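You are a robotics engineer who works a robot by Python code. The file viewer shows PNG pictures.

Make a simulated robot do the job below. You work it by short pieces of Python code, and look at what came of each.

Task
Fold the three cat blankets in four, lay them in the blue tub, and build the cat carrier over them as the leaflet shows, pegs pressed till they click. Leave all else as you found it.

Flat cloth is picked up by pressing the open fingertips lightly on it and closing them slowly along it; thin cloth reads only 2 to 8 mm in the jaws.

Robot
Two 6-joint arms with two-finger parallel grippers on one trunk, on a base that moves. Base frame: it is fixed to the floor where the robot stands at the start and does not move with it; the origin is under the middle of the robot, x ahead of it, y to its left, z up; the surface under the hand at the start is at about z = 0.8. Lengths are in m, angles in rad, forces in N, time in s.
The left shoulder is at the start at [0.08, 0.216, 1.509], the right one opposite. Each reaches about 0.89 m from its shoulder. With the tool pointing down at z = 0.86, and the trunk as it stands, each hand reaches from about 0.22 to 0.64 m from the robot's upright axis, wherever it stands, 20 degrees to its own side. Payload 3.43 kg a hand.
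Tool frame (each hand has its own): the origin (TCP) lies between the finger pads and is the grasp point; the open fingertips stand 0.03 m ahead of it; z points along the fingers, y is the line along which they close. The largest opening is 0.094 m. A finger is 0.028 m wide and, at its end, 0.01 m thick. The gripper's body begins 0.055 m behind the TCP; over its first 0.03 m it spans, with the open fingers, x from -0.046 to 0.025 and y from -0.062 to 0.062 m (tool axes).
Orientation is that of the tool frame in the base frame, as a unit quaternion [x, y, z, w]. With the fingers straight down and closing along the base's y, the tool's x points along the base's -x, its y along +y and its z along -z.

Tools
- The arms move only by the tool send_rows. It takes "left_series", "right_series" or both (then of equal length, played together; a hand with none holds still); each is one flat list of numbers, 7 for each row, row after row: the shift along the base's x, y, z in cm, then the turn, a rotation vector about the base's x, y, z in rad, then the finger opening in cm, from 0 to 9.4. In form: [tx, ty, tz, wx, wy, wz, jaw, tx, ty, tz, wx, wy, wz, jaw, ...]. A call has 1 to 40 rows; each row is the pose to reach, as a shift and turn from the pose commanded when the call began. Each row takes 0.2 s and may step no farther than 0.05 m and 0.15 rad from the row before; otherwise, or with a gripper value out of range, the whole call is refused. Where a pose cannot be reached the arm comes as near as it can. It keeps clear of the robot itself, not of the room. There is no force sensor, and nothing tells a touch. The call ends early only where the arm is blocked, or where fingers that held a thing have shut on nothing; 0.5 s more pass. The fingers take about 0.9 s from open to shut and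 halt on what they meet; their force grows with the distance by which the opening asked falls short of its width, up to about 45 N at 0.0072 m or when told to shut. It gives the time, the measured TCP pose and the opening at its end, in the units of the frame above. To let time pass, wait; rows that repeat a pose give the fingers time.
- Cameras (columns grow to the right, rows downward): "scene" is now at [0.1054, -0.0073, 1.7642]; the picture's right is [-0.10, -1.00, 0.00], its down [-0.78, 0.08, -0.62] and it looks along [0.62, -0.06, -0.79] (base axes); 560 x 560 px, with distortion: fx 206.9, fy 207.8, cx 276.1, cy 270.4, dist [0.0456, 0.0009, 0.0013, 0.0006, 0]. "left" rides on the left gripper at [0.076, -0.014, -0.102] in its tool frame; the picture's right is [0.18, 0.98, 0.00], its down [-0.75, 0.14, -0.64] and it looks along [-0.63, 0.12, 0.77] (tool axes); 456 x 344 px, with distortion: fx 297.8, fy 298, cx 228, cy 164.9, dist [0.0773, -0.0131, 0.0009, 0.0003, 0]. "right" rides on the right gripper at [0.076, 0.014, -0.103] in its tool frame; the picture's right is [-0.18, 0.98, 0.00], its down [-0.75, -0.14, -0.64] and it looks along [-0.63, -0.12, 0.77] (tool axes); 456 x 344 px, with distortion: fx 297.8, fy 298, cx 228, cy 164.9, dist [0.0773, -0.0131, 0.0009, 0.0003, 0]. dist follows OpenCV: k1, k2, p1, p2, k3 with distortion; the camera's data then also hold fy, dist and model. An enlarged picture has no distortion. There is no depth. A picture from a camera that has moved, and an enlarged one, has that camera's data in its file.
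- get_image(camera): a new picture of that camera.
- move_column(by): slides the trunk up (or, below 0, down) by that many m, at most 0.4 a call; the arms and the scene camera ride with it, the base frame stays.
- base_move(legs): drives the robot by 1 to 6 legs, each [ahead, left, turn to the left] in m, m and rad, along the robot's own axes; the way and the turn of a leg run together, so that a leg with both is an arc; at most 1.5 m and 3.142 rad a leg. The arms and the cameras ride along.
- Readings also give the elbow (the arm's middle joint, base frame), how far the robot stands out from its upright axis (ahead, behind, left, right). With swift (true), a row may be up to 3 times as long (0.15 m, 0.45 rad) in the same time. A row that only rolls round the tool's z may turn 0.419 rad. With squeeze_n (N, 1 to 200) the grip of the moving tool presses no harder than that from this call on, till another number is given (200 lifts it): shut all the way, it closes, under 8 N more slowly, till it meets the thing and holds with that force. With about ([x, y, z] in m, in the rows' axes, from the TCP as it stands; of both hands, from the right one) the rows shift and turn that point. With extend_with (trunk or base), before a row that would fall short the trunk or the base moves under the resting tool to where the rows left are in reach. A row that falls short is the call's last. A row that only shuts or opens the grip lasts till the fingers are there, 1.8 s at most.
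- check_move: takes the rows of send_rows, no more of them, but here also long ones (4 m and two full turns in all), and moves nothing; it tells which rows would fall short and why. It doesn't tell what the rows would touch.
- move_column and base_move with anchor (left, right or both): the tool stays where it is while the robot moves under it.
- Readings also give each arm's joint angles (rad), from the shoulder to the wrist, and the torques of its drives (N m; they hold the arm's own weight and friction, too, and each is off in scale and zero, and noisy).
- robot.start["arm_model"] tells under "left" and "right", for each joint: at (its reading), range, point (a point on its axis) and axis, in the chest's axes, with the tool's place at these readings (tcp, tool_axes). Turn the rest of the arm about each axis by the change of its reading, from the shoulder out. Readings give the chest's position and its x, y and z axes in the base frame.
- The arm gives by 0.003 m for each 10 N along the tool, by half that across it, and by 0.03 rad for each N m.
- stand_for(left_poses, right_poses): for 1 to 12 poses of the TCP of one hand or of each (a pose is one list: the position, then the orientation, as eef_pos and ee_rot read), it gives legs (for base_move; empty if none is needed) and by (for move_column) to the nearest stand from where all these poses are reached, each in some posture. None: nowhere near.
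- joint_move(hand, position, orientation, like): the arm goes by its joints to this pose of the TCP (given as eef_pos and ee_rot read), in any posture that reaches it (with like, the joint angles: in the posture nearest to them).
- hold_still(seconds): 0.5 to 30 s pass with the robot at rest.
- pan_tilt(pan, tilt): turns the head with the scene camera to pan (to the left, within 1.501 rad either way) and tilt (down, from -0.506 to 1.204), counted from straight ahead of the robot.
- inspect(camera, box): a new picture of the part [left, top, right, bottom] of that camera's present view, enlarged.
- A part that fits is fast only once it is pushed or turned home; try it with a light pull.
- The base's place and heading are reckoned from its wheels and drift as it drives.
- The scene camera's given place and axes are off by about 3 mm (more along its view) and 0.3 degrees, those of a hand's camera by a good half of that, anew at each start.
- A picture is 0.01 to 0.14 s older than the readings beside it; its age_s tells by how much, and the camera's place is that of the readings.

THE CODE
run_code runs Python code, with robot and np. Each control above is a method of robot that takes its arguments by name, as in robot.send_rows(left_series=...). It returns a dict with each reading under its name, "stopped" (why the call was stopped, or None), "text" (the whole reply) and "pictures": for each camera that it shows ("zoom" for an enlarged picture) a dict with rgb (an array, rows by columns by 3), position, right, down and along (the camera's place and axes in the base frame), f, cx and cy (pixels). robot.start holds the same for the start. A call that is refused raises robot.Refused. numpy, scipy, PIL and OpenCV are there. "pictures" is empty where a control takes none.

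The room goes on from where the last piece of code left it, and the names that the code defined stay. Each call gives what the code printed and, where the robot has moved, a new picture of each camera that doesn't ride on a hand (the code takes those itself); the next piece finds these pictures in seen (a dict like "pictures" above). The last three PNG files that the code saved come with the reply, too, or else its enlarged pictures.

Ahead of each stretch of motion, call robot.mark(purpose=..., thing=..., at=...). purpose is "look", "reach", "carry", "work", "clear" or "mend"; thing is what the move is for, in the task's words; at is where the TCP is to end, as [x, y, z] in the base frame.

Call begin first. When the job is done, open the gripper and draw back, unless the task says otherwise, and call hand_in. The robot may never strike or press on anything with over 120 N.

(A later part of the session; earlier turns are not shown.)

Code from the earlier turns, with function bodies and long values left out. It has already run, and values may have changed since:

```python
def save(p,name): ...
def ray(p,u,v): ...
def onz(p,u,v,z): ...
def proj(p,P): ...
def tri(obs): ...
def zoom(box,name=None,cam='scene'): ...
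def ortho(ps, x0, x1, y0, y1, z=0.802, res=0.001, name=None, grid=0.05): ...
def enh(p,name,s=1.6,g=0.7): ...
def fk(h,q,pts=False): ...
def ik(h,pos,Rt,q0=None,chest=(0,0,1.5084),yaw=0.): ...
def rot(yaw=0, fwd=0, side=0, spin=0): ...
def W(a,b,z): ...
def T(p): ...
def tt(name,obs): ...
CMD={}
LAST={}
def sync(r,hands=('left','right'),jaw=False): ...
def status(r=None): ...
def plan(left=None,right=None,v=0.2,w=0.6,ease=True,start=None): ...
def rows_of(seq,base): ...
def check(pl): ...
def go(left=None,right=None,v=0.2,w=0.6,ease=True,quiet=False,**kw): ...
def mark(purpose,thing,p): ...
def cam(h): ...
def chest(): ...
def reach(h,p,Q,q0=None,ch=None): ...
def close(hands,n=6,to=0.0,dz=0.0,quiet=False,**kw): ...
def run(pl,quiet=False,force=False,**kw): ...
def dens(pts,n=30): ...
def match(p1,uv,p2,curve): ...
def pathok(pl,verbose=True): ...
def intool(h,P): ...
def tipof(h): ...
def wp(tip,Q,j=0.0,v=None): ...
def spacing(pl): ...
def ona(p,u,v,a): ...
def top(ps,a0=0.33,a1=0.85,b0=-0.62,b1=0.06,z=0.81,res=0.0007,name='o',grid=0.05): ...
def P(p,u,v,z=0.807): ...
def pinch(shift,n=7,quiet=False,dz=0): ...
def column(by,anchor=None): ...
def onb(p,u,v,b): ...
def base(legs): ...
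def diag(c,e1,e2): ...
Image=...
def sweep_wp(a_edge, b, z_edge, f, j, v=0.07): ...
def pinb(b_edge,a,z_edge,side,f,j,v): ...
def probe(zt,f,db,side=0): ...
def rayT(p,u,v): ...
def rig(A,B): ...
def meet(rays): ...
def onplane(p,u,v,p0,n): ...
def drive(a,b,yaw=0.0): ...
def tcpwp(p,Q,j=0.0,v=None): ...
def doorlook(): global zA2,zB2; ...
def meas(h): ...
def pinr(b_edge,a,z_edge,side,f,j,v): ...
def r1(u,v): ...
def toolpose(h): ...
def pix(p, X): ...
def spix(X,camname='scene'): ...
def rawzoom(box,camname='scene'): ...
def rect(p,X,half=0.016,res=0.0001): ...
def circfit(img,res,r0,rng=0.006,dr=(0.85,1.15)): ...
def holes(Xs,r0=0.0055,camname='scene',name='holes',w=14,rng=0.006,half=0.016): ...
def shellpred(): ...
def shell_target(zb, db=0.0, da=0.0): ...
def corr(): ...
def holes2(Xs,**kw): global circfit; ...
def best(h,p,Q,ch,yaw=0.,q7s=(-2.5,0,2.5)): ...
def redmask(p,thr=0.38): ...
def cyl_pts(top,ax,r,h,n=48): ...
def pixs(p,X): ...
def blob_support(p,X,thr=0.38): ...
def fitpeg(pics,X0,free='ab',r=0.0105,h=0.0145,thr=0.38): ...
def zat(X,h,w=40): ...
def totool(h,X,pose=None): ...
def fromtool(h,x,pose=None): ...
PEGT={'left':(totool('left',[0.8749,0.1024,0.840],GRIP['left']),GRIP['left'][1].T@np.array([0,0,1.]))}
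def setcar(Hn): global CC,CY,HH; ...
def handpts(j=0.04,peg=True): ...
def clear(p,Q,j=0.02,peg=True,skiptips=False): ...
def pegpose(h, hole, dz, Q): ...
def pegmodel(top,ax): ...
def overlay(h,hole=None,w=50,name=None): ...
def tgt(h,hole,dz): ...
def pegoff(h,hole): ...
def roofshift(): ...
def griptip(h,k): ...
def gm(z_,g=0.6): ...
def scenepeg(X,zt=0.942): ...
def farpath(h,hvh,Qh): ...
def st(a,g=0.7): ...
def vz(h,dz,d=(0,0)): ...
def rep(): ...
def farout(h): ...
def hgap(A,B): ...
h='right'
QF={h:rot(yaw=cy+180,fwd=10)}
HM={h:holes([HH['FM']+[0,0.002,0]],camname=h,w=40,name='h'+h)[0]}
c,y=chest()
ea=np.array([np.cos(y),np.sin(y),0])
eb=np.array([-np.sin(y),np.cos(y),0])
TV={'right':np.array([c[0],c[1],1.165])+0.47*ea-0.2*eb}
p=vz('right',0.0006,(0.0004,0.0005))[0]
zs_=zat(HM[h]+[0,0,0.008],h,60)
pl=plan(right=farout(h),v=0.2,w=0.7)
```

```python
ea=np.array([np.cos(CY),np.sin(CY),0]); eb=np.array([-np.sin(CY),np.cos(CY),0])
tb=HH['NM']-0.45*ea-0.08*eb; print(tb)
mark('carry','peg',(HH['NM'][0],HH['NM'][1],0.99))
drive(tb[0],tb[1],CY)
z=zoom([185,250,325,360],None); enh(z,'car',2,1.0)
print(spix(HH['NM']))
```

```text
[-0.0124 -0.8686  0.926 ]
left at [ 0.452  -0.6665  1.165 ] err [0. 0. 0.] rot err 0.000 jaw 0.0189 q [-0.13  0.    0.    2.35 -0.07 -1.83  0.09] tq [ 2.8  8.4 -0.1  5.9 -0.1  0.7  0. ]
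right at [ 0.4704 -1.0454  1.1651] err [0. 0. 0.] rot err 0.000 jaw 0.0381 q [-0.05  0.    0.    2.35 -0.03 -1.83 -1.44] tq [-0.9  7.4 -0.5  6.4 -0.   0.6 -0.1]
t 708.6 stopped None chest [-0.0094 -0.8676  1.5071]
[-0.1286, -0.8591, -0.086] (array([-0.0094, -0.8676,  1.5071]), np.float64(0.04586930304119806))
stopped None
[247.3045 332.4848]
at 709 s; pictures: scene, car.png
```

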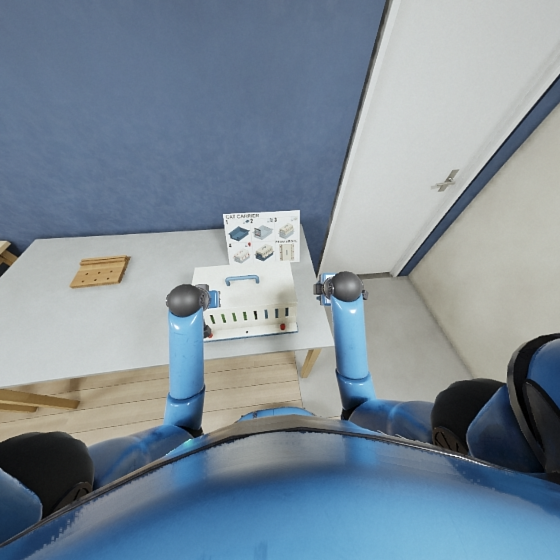

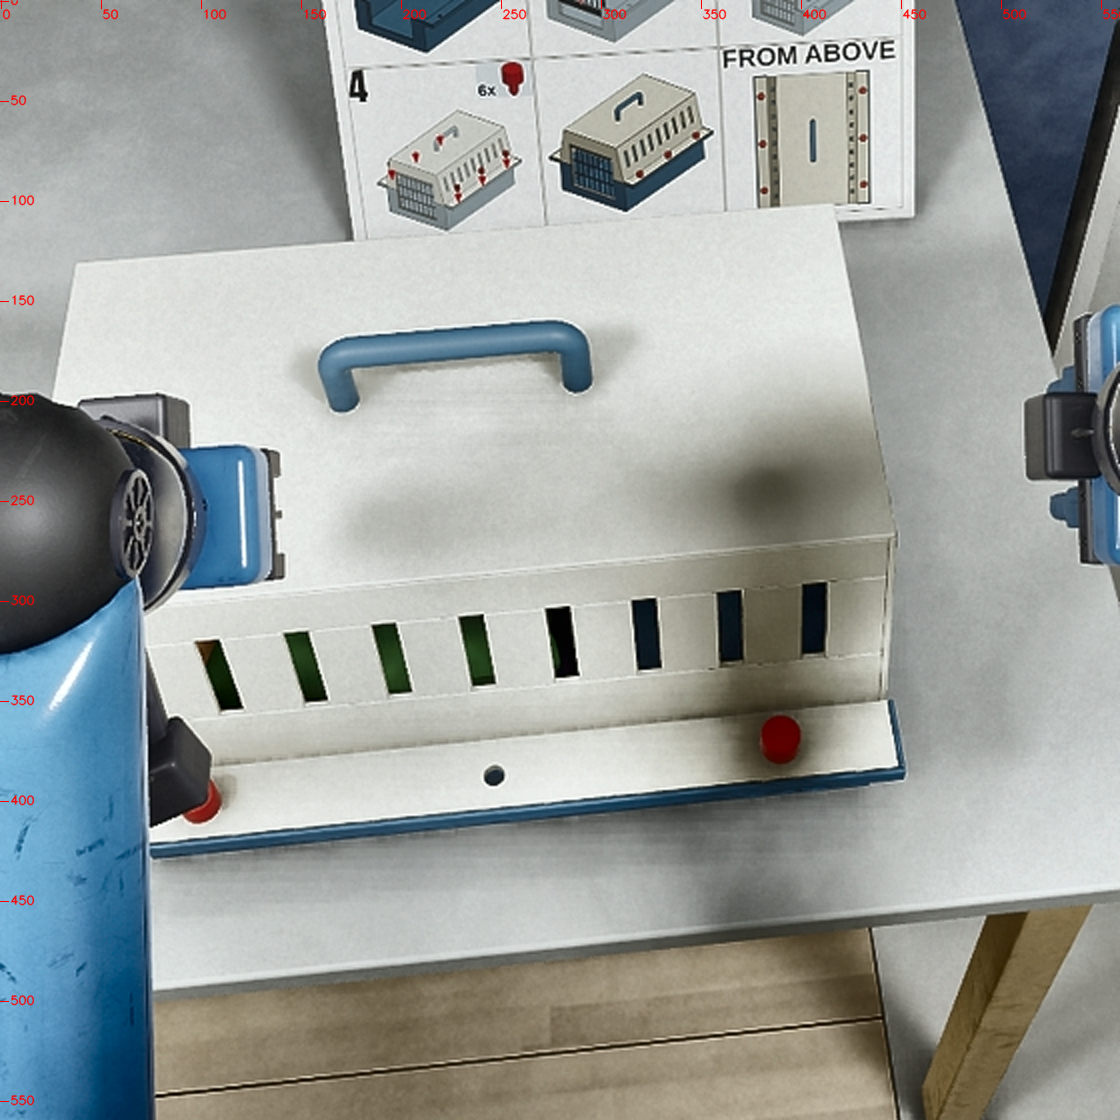

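```python
hm=holes([P(z,247,387,0.926)],name='holes')[0]
e1=P(z,38.5,131,1.055); e2=P(z,417,102,1.055); d=e1-e2; yw=np.arctan2(-d[0],d[1]); eb=np.array([-np.sin(yw),np.cos(yw),0])
setcar(np.array([hm+0.15*eb,hm-0.15*eb])); cy=np.degrees(CY); print(hm)
h='left'; Qn=rot(yaw=cy,fwd=10)
hv={h:pegpose(h,HH['NM']+[0.001,0.001,0],0.034,Qn)}
pl=plan(left=[(np.array([hv[h][0]-0.018,hv[h][1]*0.6+CMD[h][0][1]*0.4,1.085]),rot(yaw=cy,fwd=20),0.0),(hv[h],Qn,0.0)],v=0.18); pathok(pl)
cl=[round(float(clear(*x[:2])),3) for x in pl[h]]; print(cl); assert min(cl)>0.01
mark('carry','peg',hv[h]); run(pl)
HM={h:holes([HH['NM']+[0.001,0.001,0]],camname=h,w=40,name='h'+h)[0]}; print(HM,HM[h]-HH['NM'],'peg',fromtool(h,PEGT[h][0]),toolpose(h)[1]@PEGT[h][1])
Image.fromarray(overlay(h,HM[h])[0]).save('ov.png')
```

```text
centre [ 0.5903 -0.7579  0.926 ] yaw 2.9074151744990613
[ 0.4362 -0.7658  0.926 ]
left 8 worst 0.0000 end [-0.38  0.01  0.    1.84 -0.07 -1.69  0.37] min [-0.38 -0.09  0.    1.84 -0.11 -1.83  0.1 ] max [-0.14  0.01  0.    2.35 -0.07 -1.69  0.37]
[0.057, 0.046, 0.045, 0.044, 0.039, 0.03, 0.019, 0.015]
left at [ 0.4342 -0.763   0.9954] err [1.1 1.1 0. ] rot err 0.003 jaw 0.0189 q [-0.38  0.01  0.    1.84 -0.07 -1.69  0.37] tq [ 2.9  9.9 -0.1  6.6 -0.1  0.3  0. ]
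right at [ 0.4705 -1.0454  1.165 ] err [ 0.1 -0.1 -0.1] rot err 0.000 jaw 0.0381 q [-0.05  0.    0.    2.35 -0.03 -1.83 -1.44] tq [-1.6  7.4 -0.9  6.2 -0.   0.6 -0.1]
t 711.0 stopped None chest [-0.0093 -0.8678  1.5071]
{'left': array([ 0.4373, -0.7648,  0.926 ])} [0.001 0.001 0.   ] peg [ 0.4383 -0.7637  0.976 ] [-0.0056 -0.0023  1.    ]
at 711 s; pictures: scene, holes.png, hleft.png, ov.png
```

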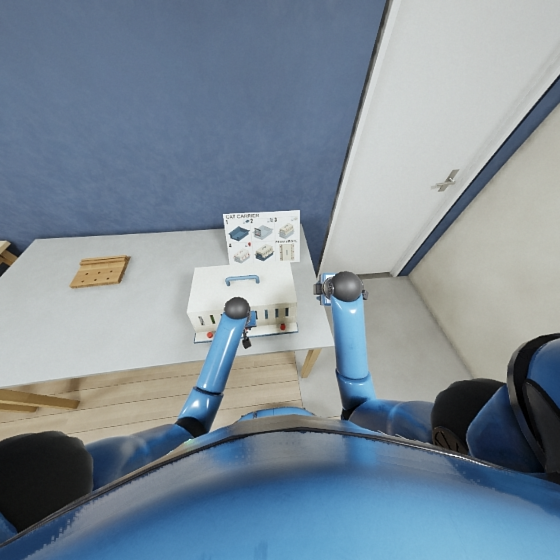

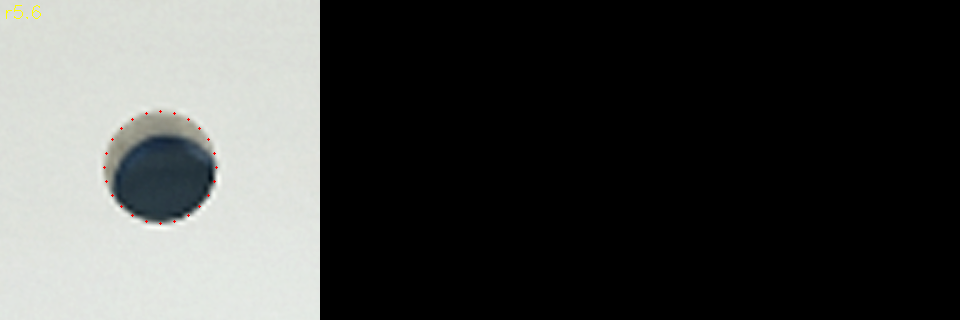

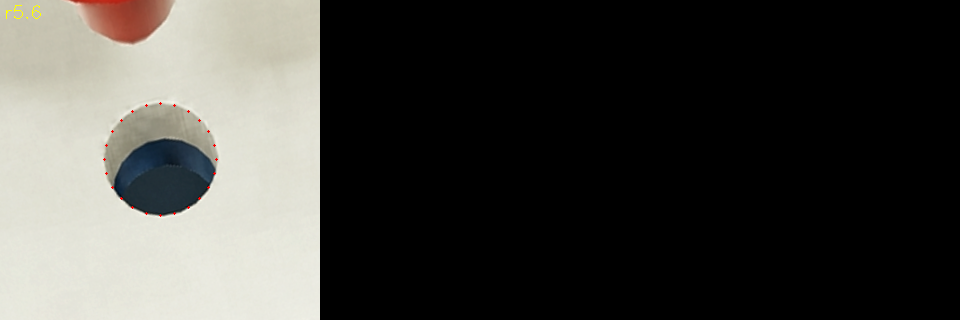

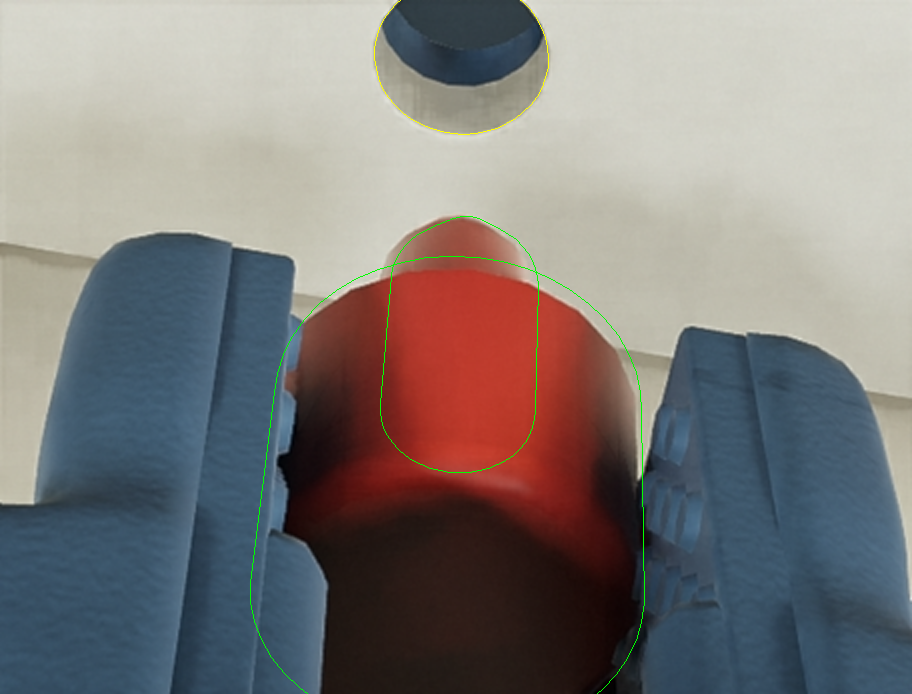

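```python
PEGT[h]=(np.array([-0.001,-0.0013,0.0198]),PEGT[h][1])
ht=HM[h]+[0,-0.0004,0]
mark('work','peg',tgt(h,ht,0.0))
run(plan(left=[(tgt(h,ht,0.022),Qn,0.0,0.05),(tgt(h,ht,0.011),Qn,0.0,0.03),(tgt(h,ht,-0.009),Qn,0.0,0.018)])); rep()
```

```text
left at [ 0.4329 -0.7636  0.9613] err [0.2 0.6 9. ] rot err 0.009 jaw 0.0189 q [-0.38  0.    0.    1.74 -0.07 -1.57  0.38] tq [1.8 3.6 0.1 0.7 0.5 0.2 0.1]
right at [ 0.4682 -1.0454  1.1658] err [-2.2 -0.   0.7] rot err 0.002 jaw 0.0381 q [-0.05  0.    0.    2.35 -0.03 -1.83 -1.44] tq [-0.8  7.5 -0.6  6.1 -0.   0.5 -0.1]
t 713.4 stopped None chest [-0.0124 -0.8677  1.5072]
left [0.5 0.3 0. ]
at 713 s; pictures: scene, ov.png
```

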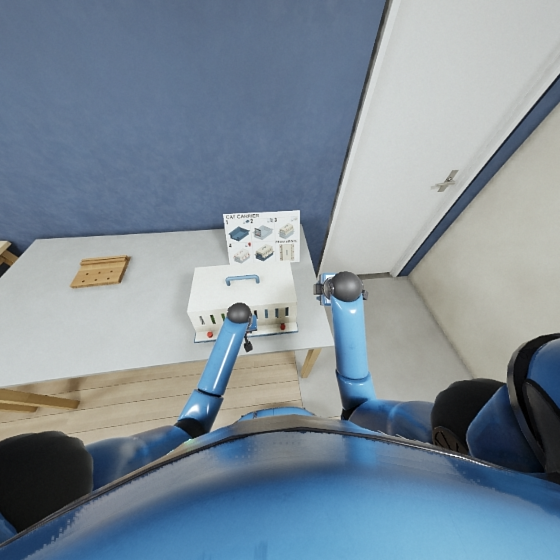

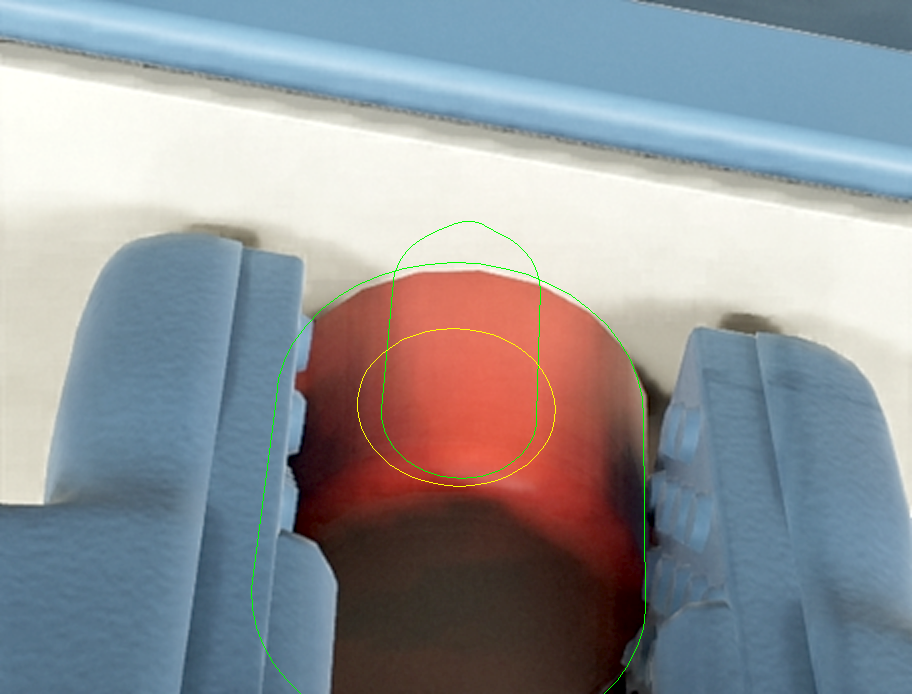

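```python
run(plan(left=[vz('left',0.0038)],v=0.02)); rep()
```

```text
left at [ 0.434  -0.7634  0.963 ] err [ 1.3  0.8 -2.1] rot err 0.002 jaw 0.0189 q [-0.38  0.    0.    1.75 -0.07 -1.59  0.38] tq [ 3.2 12.5 -0.2  9.5 -0.4  0.6  0. ]
right at [ 0.4711 -1.0455  1.1653] err [ 0.7 -0.1  0.2] rot err 0.000 jaw 0.0381 q [-0.05  0.    0.    2.35 -0.03 -1.83 -1.44] tq [-0.7  7.  -0.5  6.4 -0.1  0.6 -0.1]
t 714.7 stopped None chest [-0.0085 -0.8677  1.507 ]
left [1.3 0.4 1.7]
at 715 s; pictures: scene, ov.png
```

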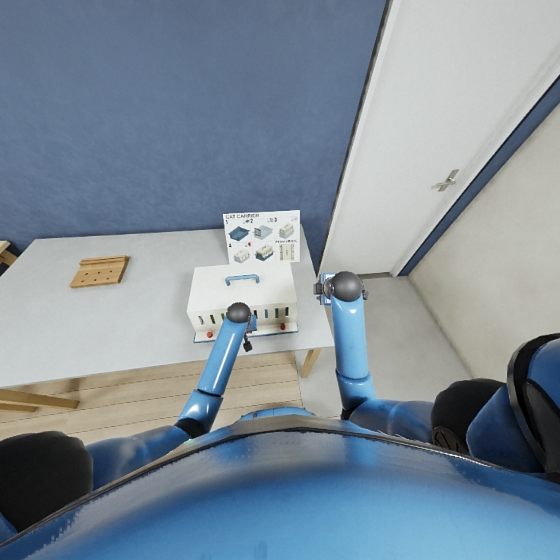

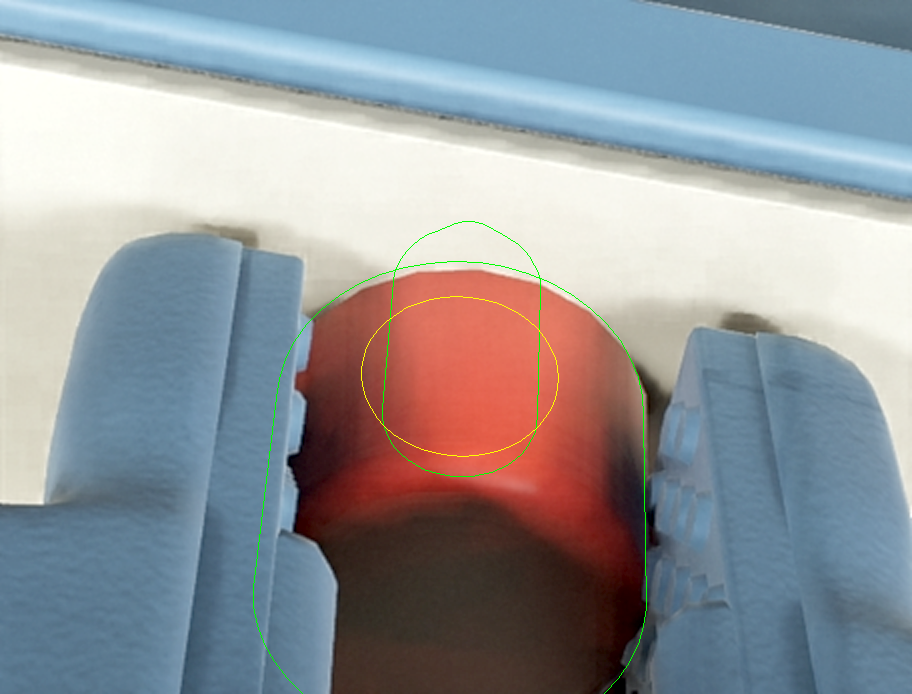

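```python
c,y=chest(); ea=np.array([np.cos(y),np.sin(y),0]); eb=np.array([-np.sin(y),np.cos(y),0])
END=np.array([c[0],c[1],1.13])+0.385*ea+0.27*eb; Qe=rot(yaw=np.degrees(y),fwd=26); print(reach('left',END,Qe))
mark('clear','peg',END)
p=vz('left',0.0003,(0.0003,0.0004))[0]
run(plan(left=[(p,Qn,0.0,0.02),(p,Qn,0.038)],ease=False))
assert LAST['r']['left_gripper_width']>0.027
pl=plan(left=[(p+[-0.005,0,0.03],Qn,0.042,0.12),(p+[-0.03,0.05,0.105],rot(yaw=cy,fwd=18),0.06,0.22),(END,Qe,0.08,0.22)]); pathok(pl)
print([round(float(clear(*x[:2],j=x[2],peg=False,skiptips=x[0][2]<1.0)),3) for x in pl['left']])
run(pl)
z=zoom([178,250,318,360],None); enh(z,'car',2,1.0)
p=cam('scene'); enh(p,'sc',2,1.0)
```

```text
(array([ 0.247 , -0.2394,  0.    ,  2.4787,  0.1101, -1.7966, -0.1981]), 3.402079168319192e-09)
left at [ 0.434  -0.7625  0.9626] err [0.9 1.3 1. ] rot err 0.003 jaw 0.0381 q [-0.38  0.    0.    1.74 -0.06 -1.59  0.38] tq [ 2.3  8.9 -0.3  6.8 -0.1  0.3  0.1]
right at [ 0.4704 -1.0454  1.165 ] err [ 0.   0.  -0.1] rot err 0.000 jaw 0.0381 q [-0.05  0.    0.    2.35 -0.03 -1.83 -1.44] tq [-0.9  7.4 -0.7  6.3 -0.1  0.6 -0. ]
t 716.1 stopped None chest [-0.0094 -0.8676  1.5071]
left 10 worst 0.0000 end [ 0.25 -0.24  0.    2.48  0.11 -1.8  -0.2 ] min [-0.39 -0.24  0.    1.76 -0.09 -1.8  -0.2 ] max [ 0.25  0.    0.    2.48  0.11 -1.6   0.38]
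[0.01, 0.015, 0.024, 0.039, 0.053, 0.065, 0.077, 0.091, 0.099, 0.101]
left at [ 0.3649 -0.5794  1.1306] err [1.2 1.  0.6] rot err 0.004 jaw 0.0791 q [ 0.25 -0.23  0.    2.48  0.11 -1.8  -0.2 ] tq [ 2.   3.6 -0.   5.8 -0.1  0.7  0.1]
right at [ 0.4704 -1.0455  1.1651] err [ 0.  -0.1  0. ] rot err 0.000 jaw 0.0381 q [-0.05  0.    0.    2.35 -0.03 -1.83 -1.44] tq [-1.1  7.4 -0.9  6.2  0.   0.6 -0.1]
t 718.7 stopped None chest [-0.0095 -0.8677  1.5071]
at 719 s; pictures: scene, car.png, sc.png
```

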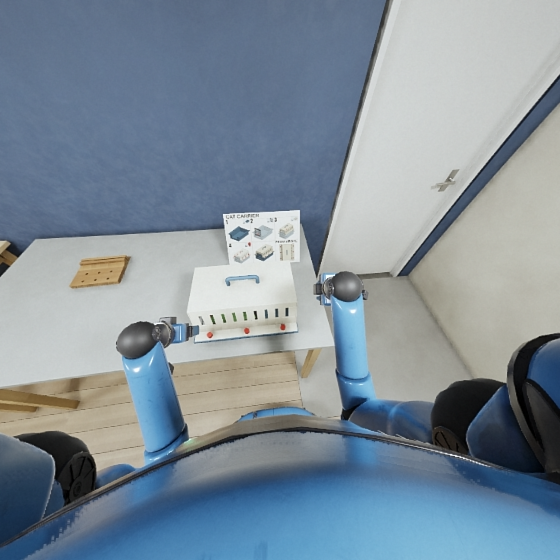

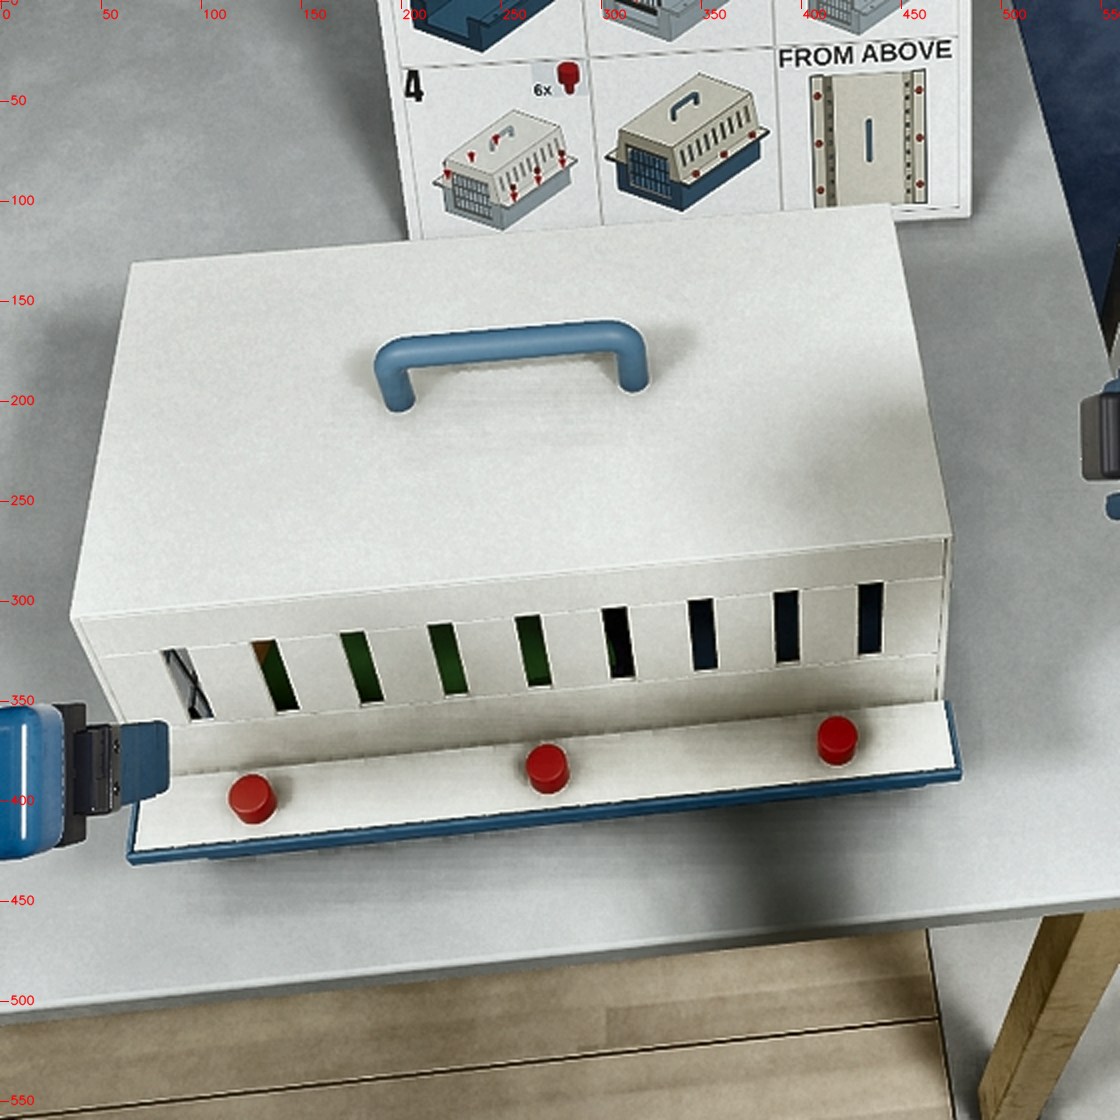

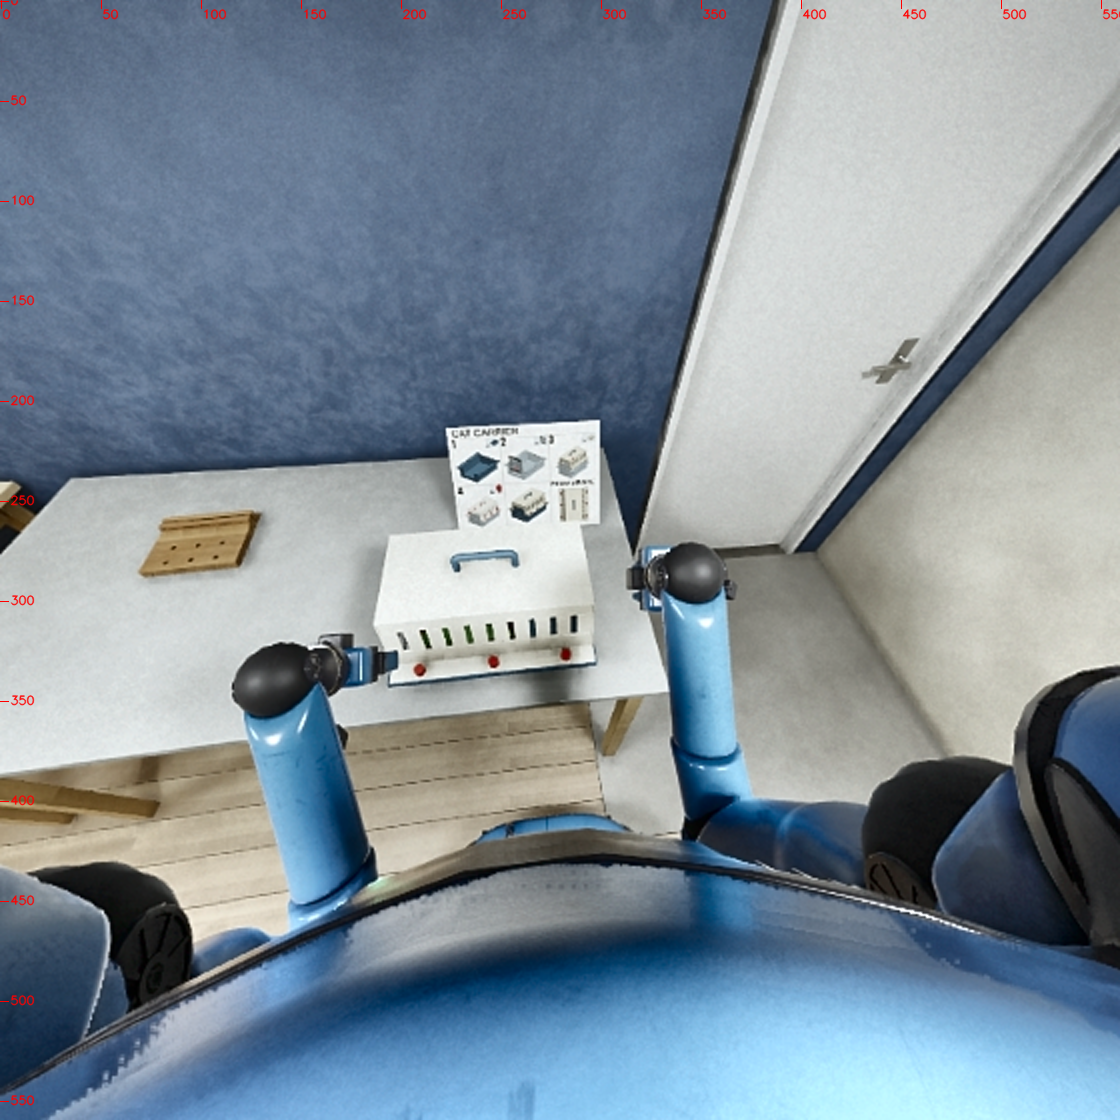

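```python
ENDR=np.array([c[0],c[1],1.15])+0.39*ea-0.27*eb
mark('clear','cat carrier',ENDR)
run(plan(right=[(ENDR,rot(yaw=np.degrees(y),fwd=29,spin=60),0.08)],v=0.2,w=0.7))
t=[scenepeg(HH[k]) for k in ('NL','NM','NR')]
for k,x in zip(('NL','NM','NR'),t): print(k,x[0],np.round((x[0][:2]-HH[k][:2])*1000,1))
Image.fromarray(np.hstack([x[2]['rgb'] for x in t])).save('pegs.png')
print(P(cam('scene'),0,0,0.8) is not None)
```

```text
left at [ 0.365  -0.5794  1.1304] err [1.3 1.  0.4] rot err 0.005 jaw 0.0791 q [ 0.25 -0.23  0.    2.48  0.11 -1.8  -0.2 ] tq [ 2.6  4.   0.1  6.  -0.   0.6  0. ]
right at [ 0.3938 -1.1195  1.15  ] err [0.3 0.1 0. ] rot err 0.001 jaw 0.0799 q [ 0.25 -0.22  0.    2.52  0.12 -1.8  -1.24] tq [-1.2  3.5 -0.4  6.8  0.   0.6 -0. ]
t 720.2 stopped None chest [-0.0093 -0.8677  1.5071]
NL [ 0.4292 -0.616   0.942   0.009   0.0158] [ 0.6 -0. ]
NM [ 0.4374 -0.7655  0.942   0.0096  0.0151] [1.1 0.2]
NR [ 0.445  -0.9157  0.942   0.0096  0.0135] [ 1.1 -0.1]
True
at 720 s; pictures: scene, pegs.png
```

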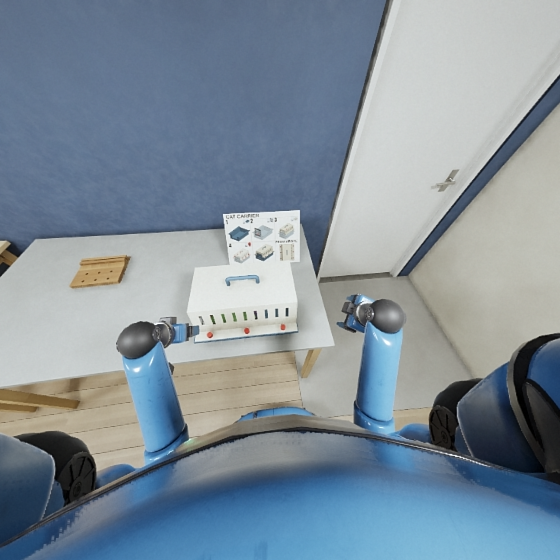

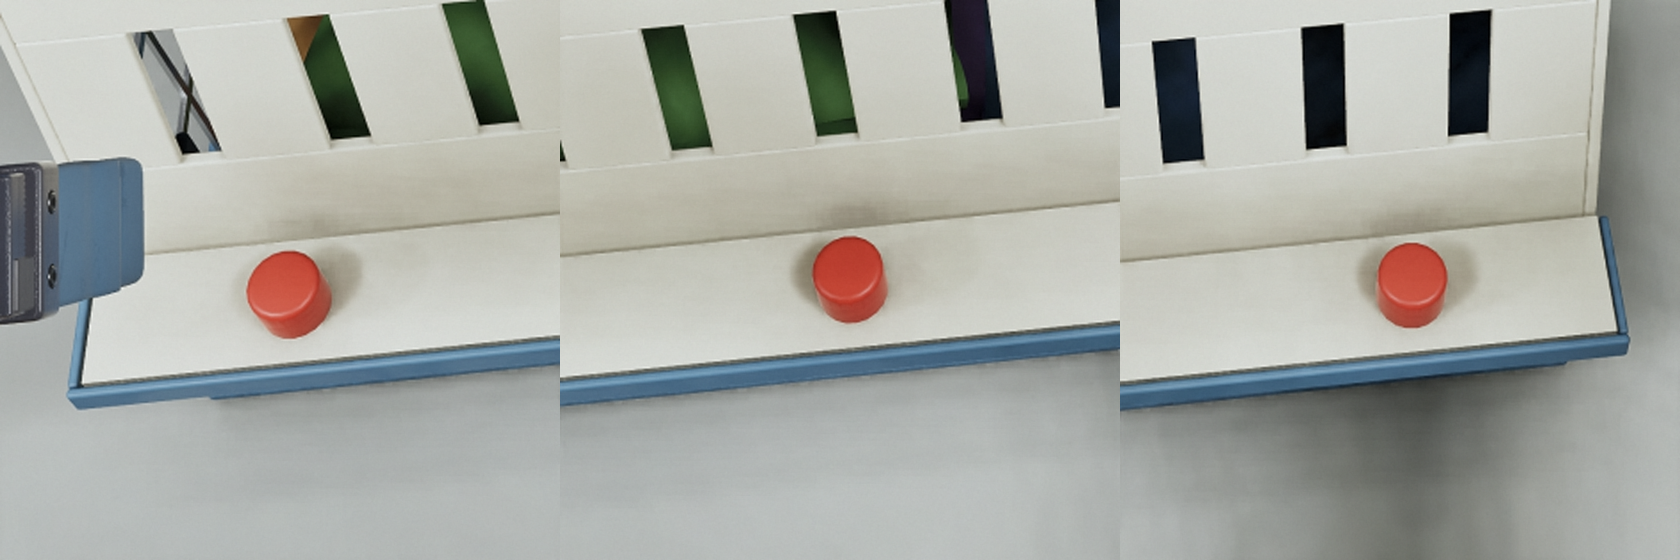

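Request:
hand_in()

```text
Handed in.
```

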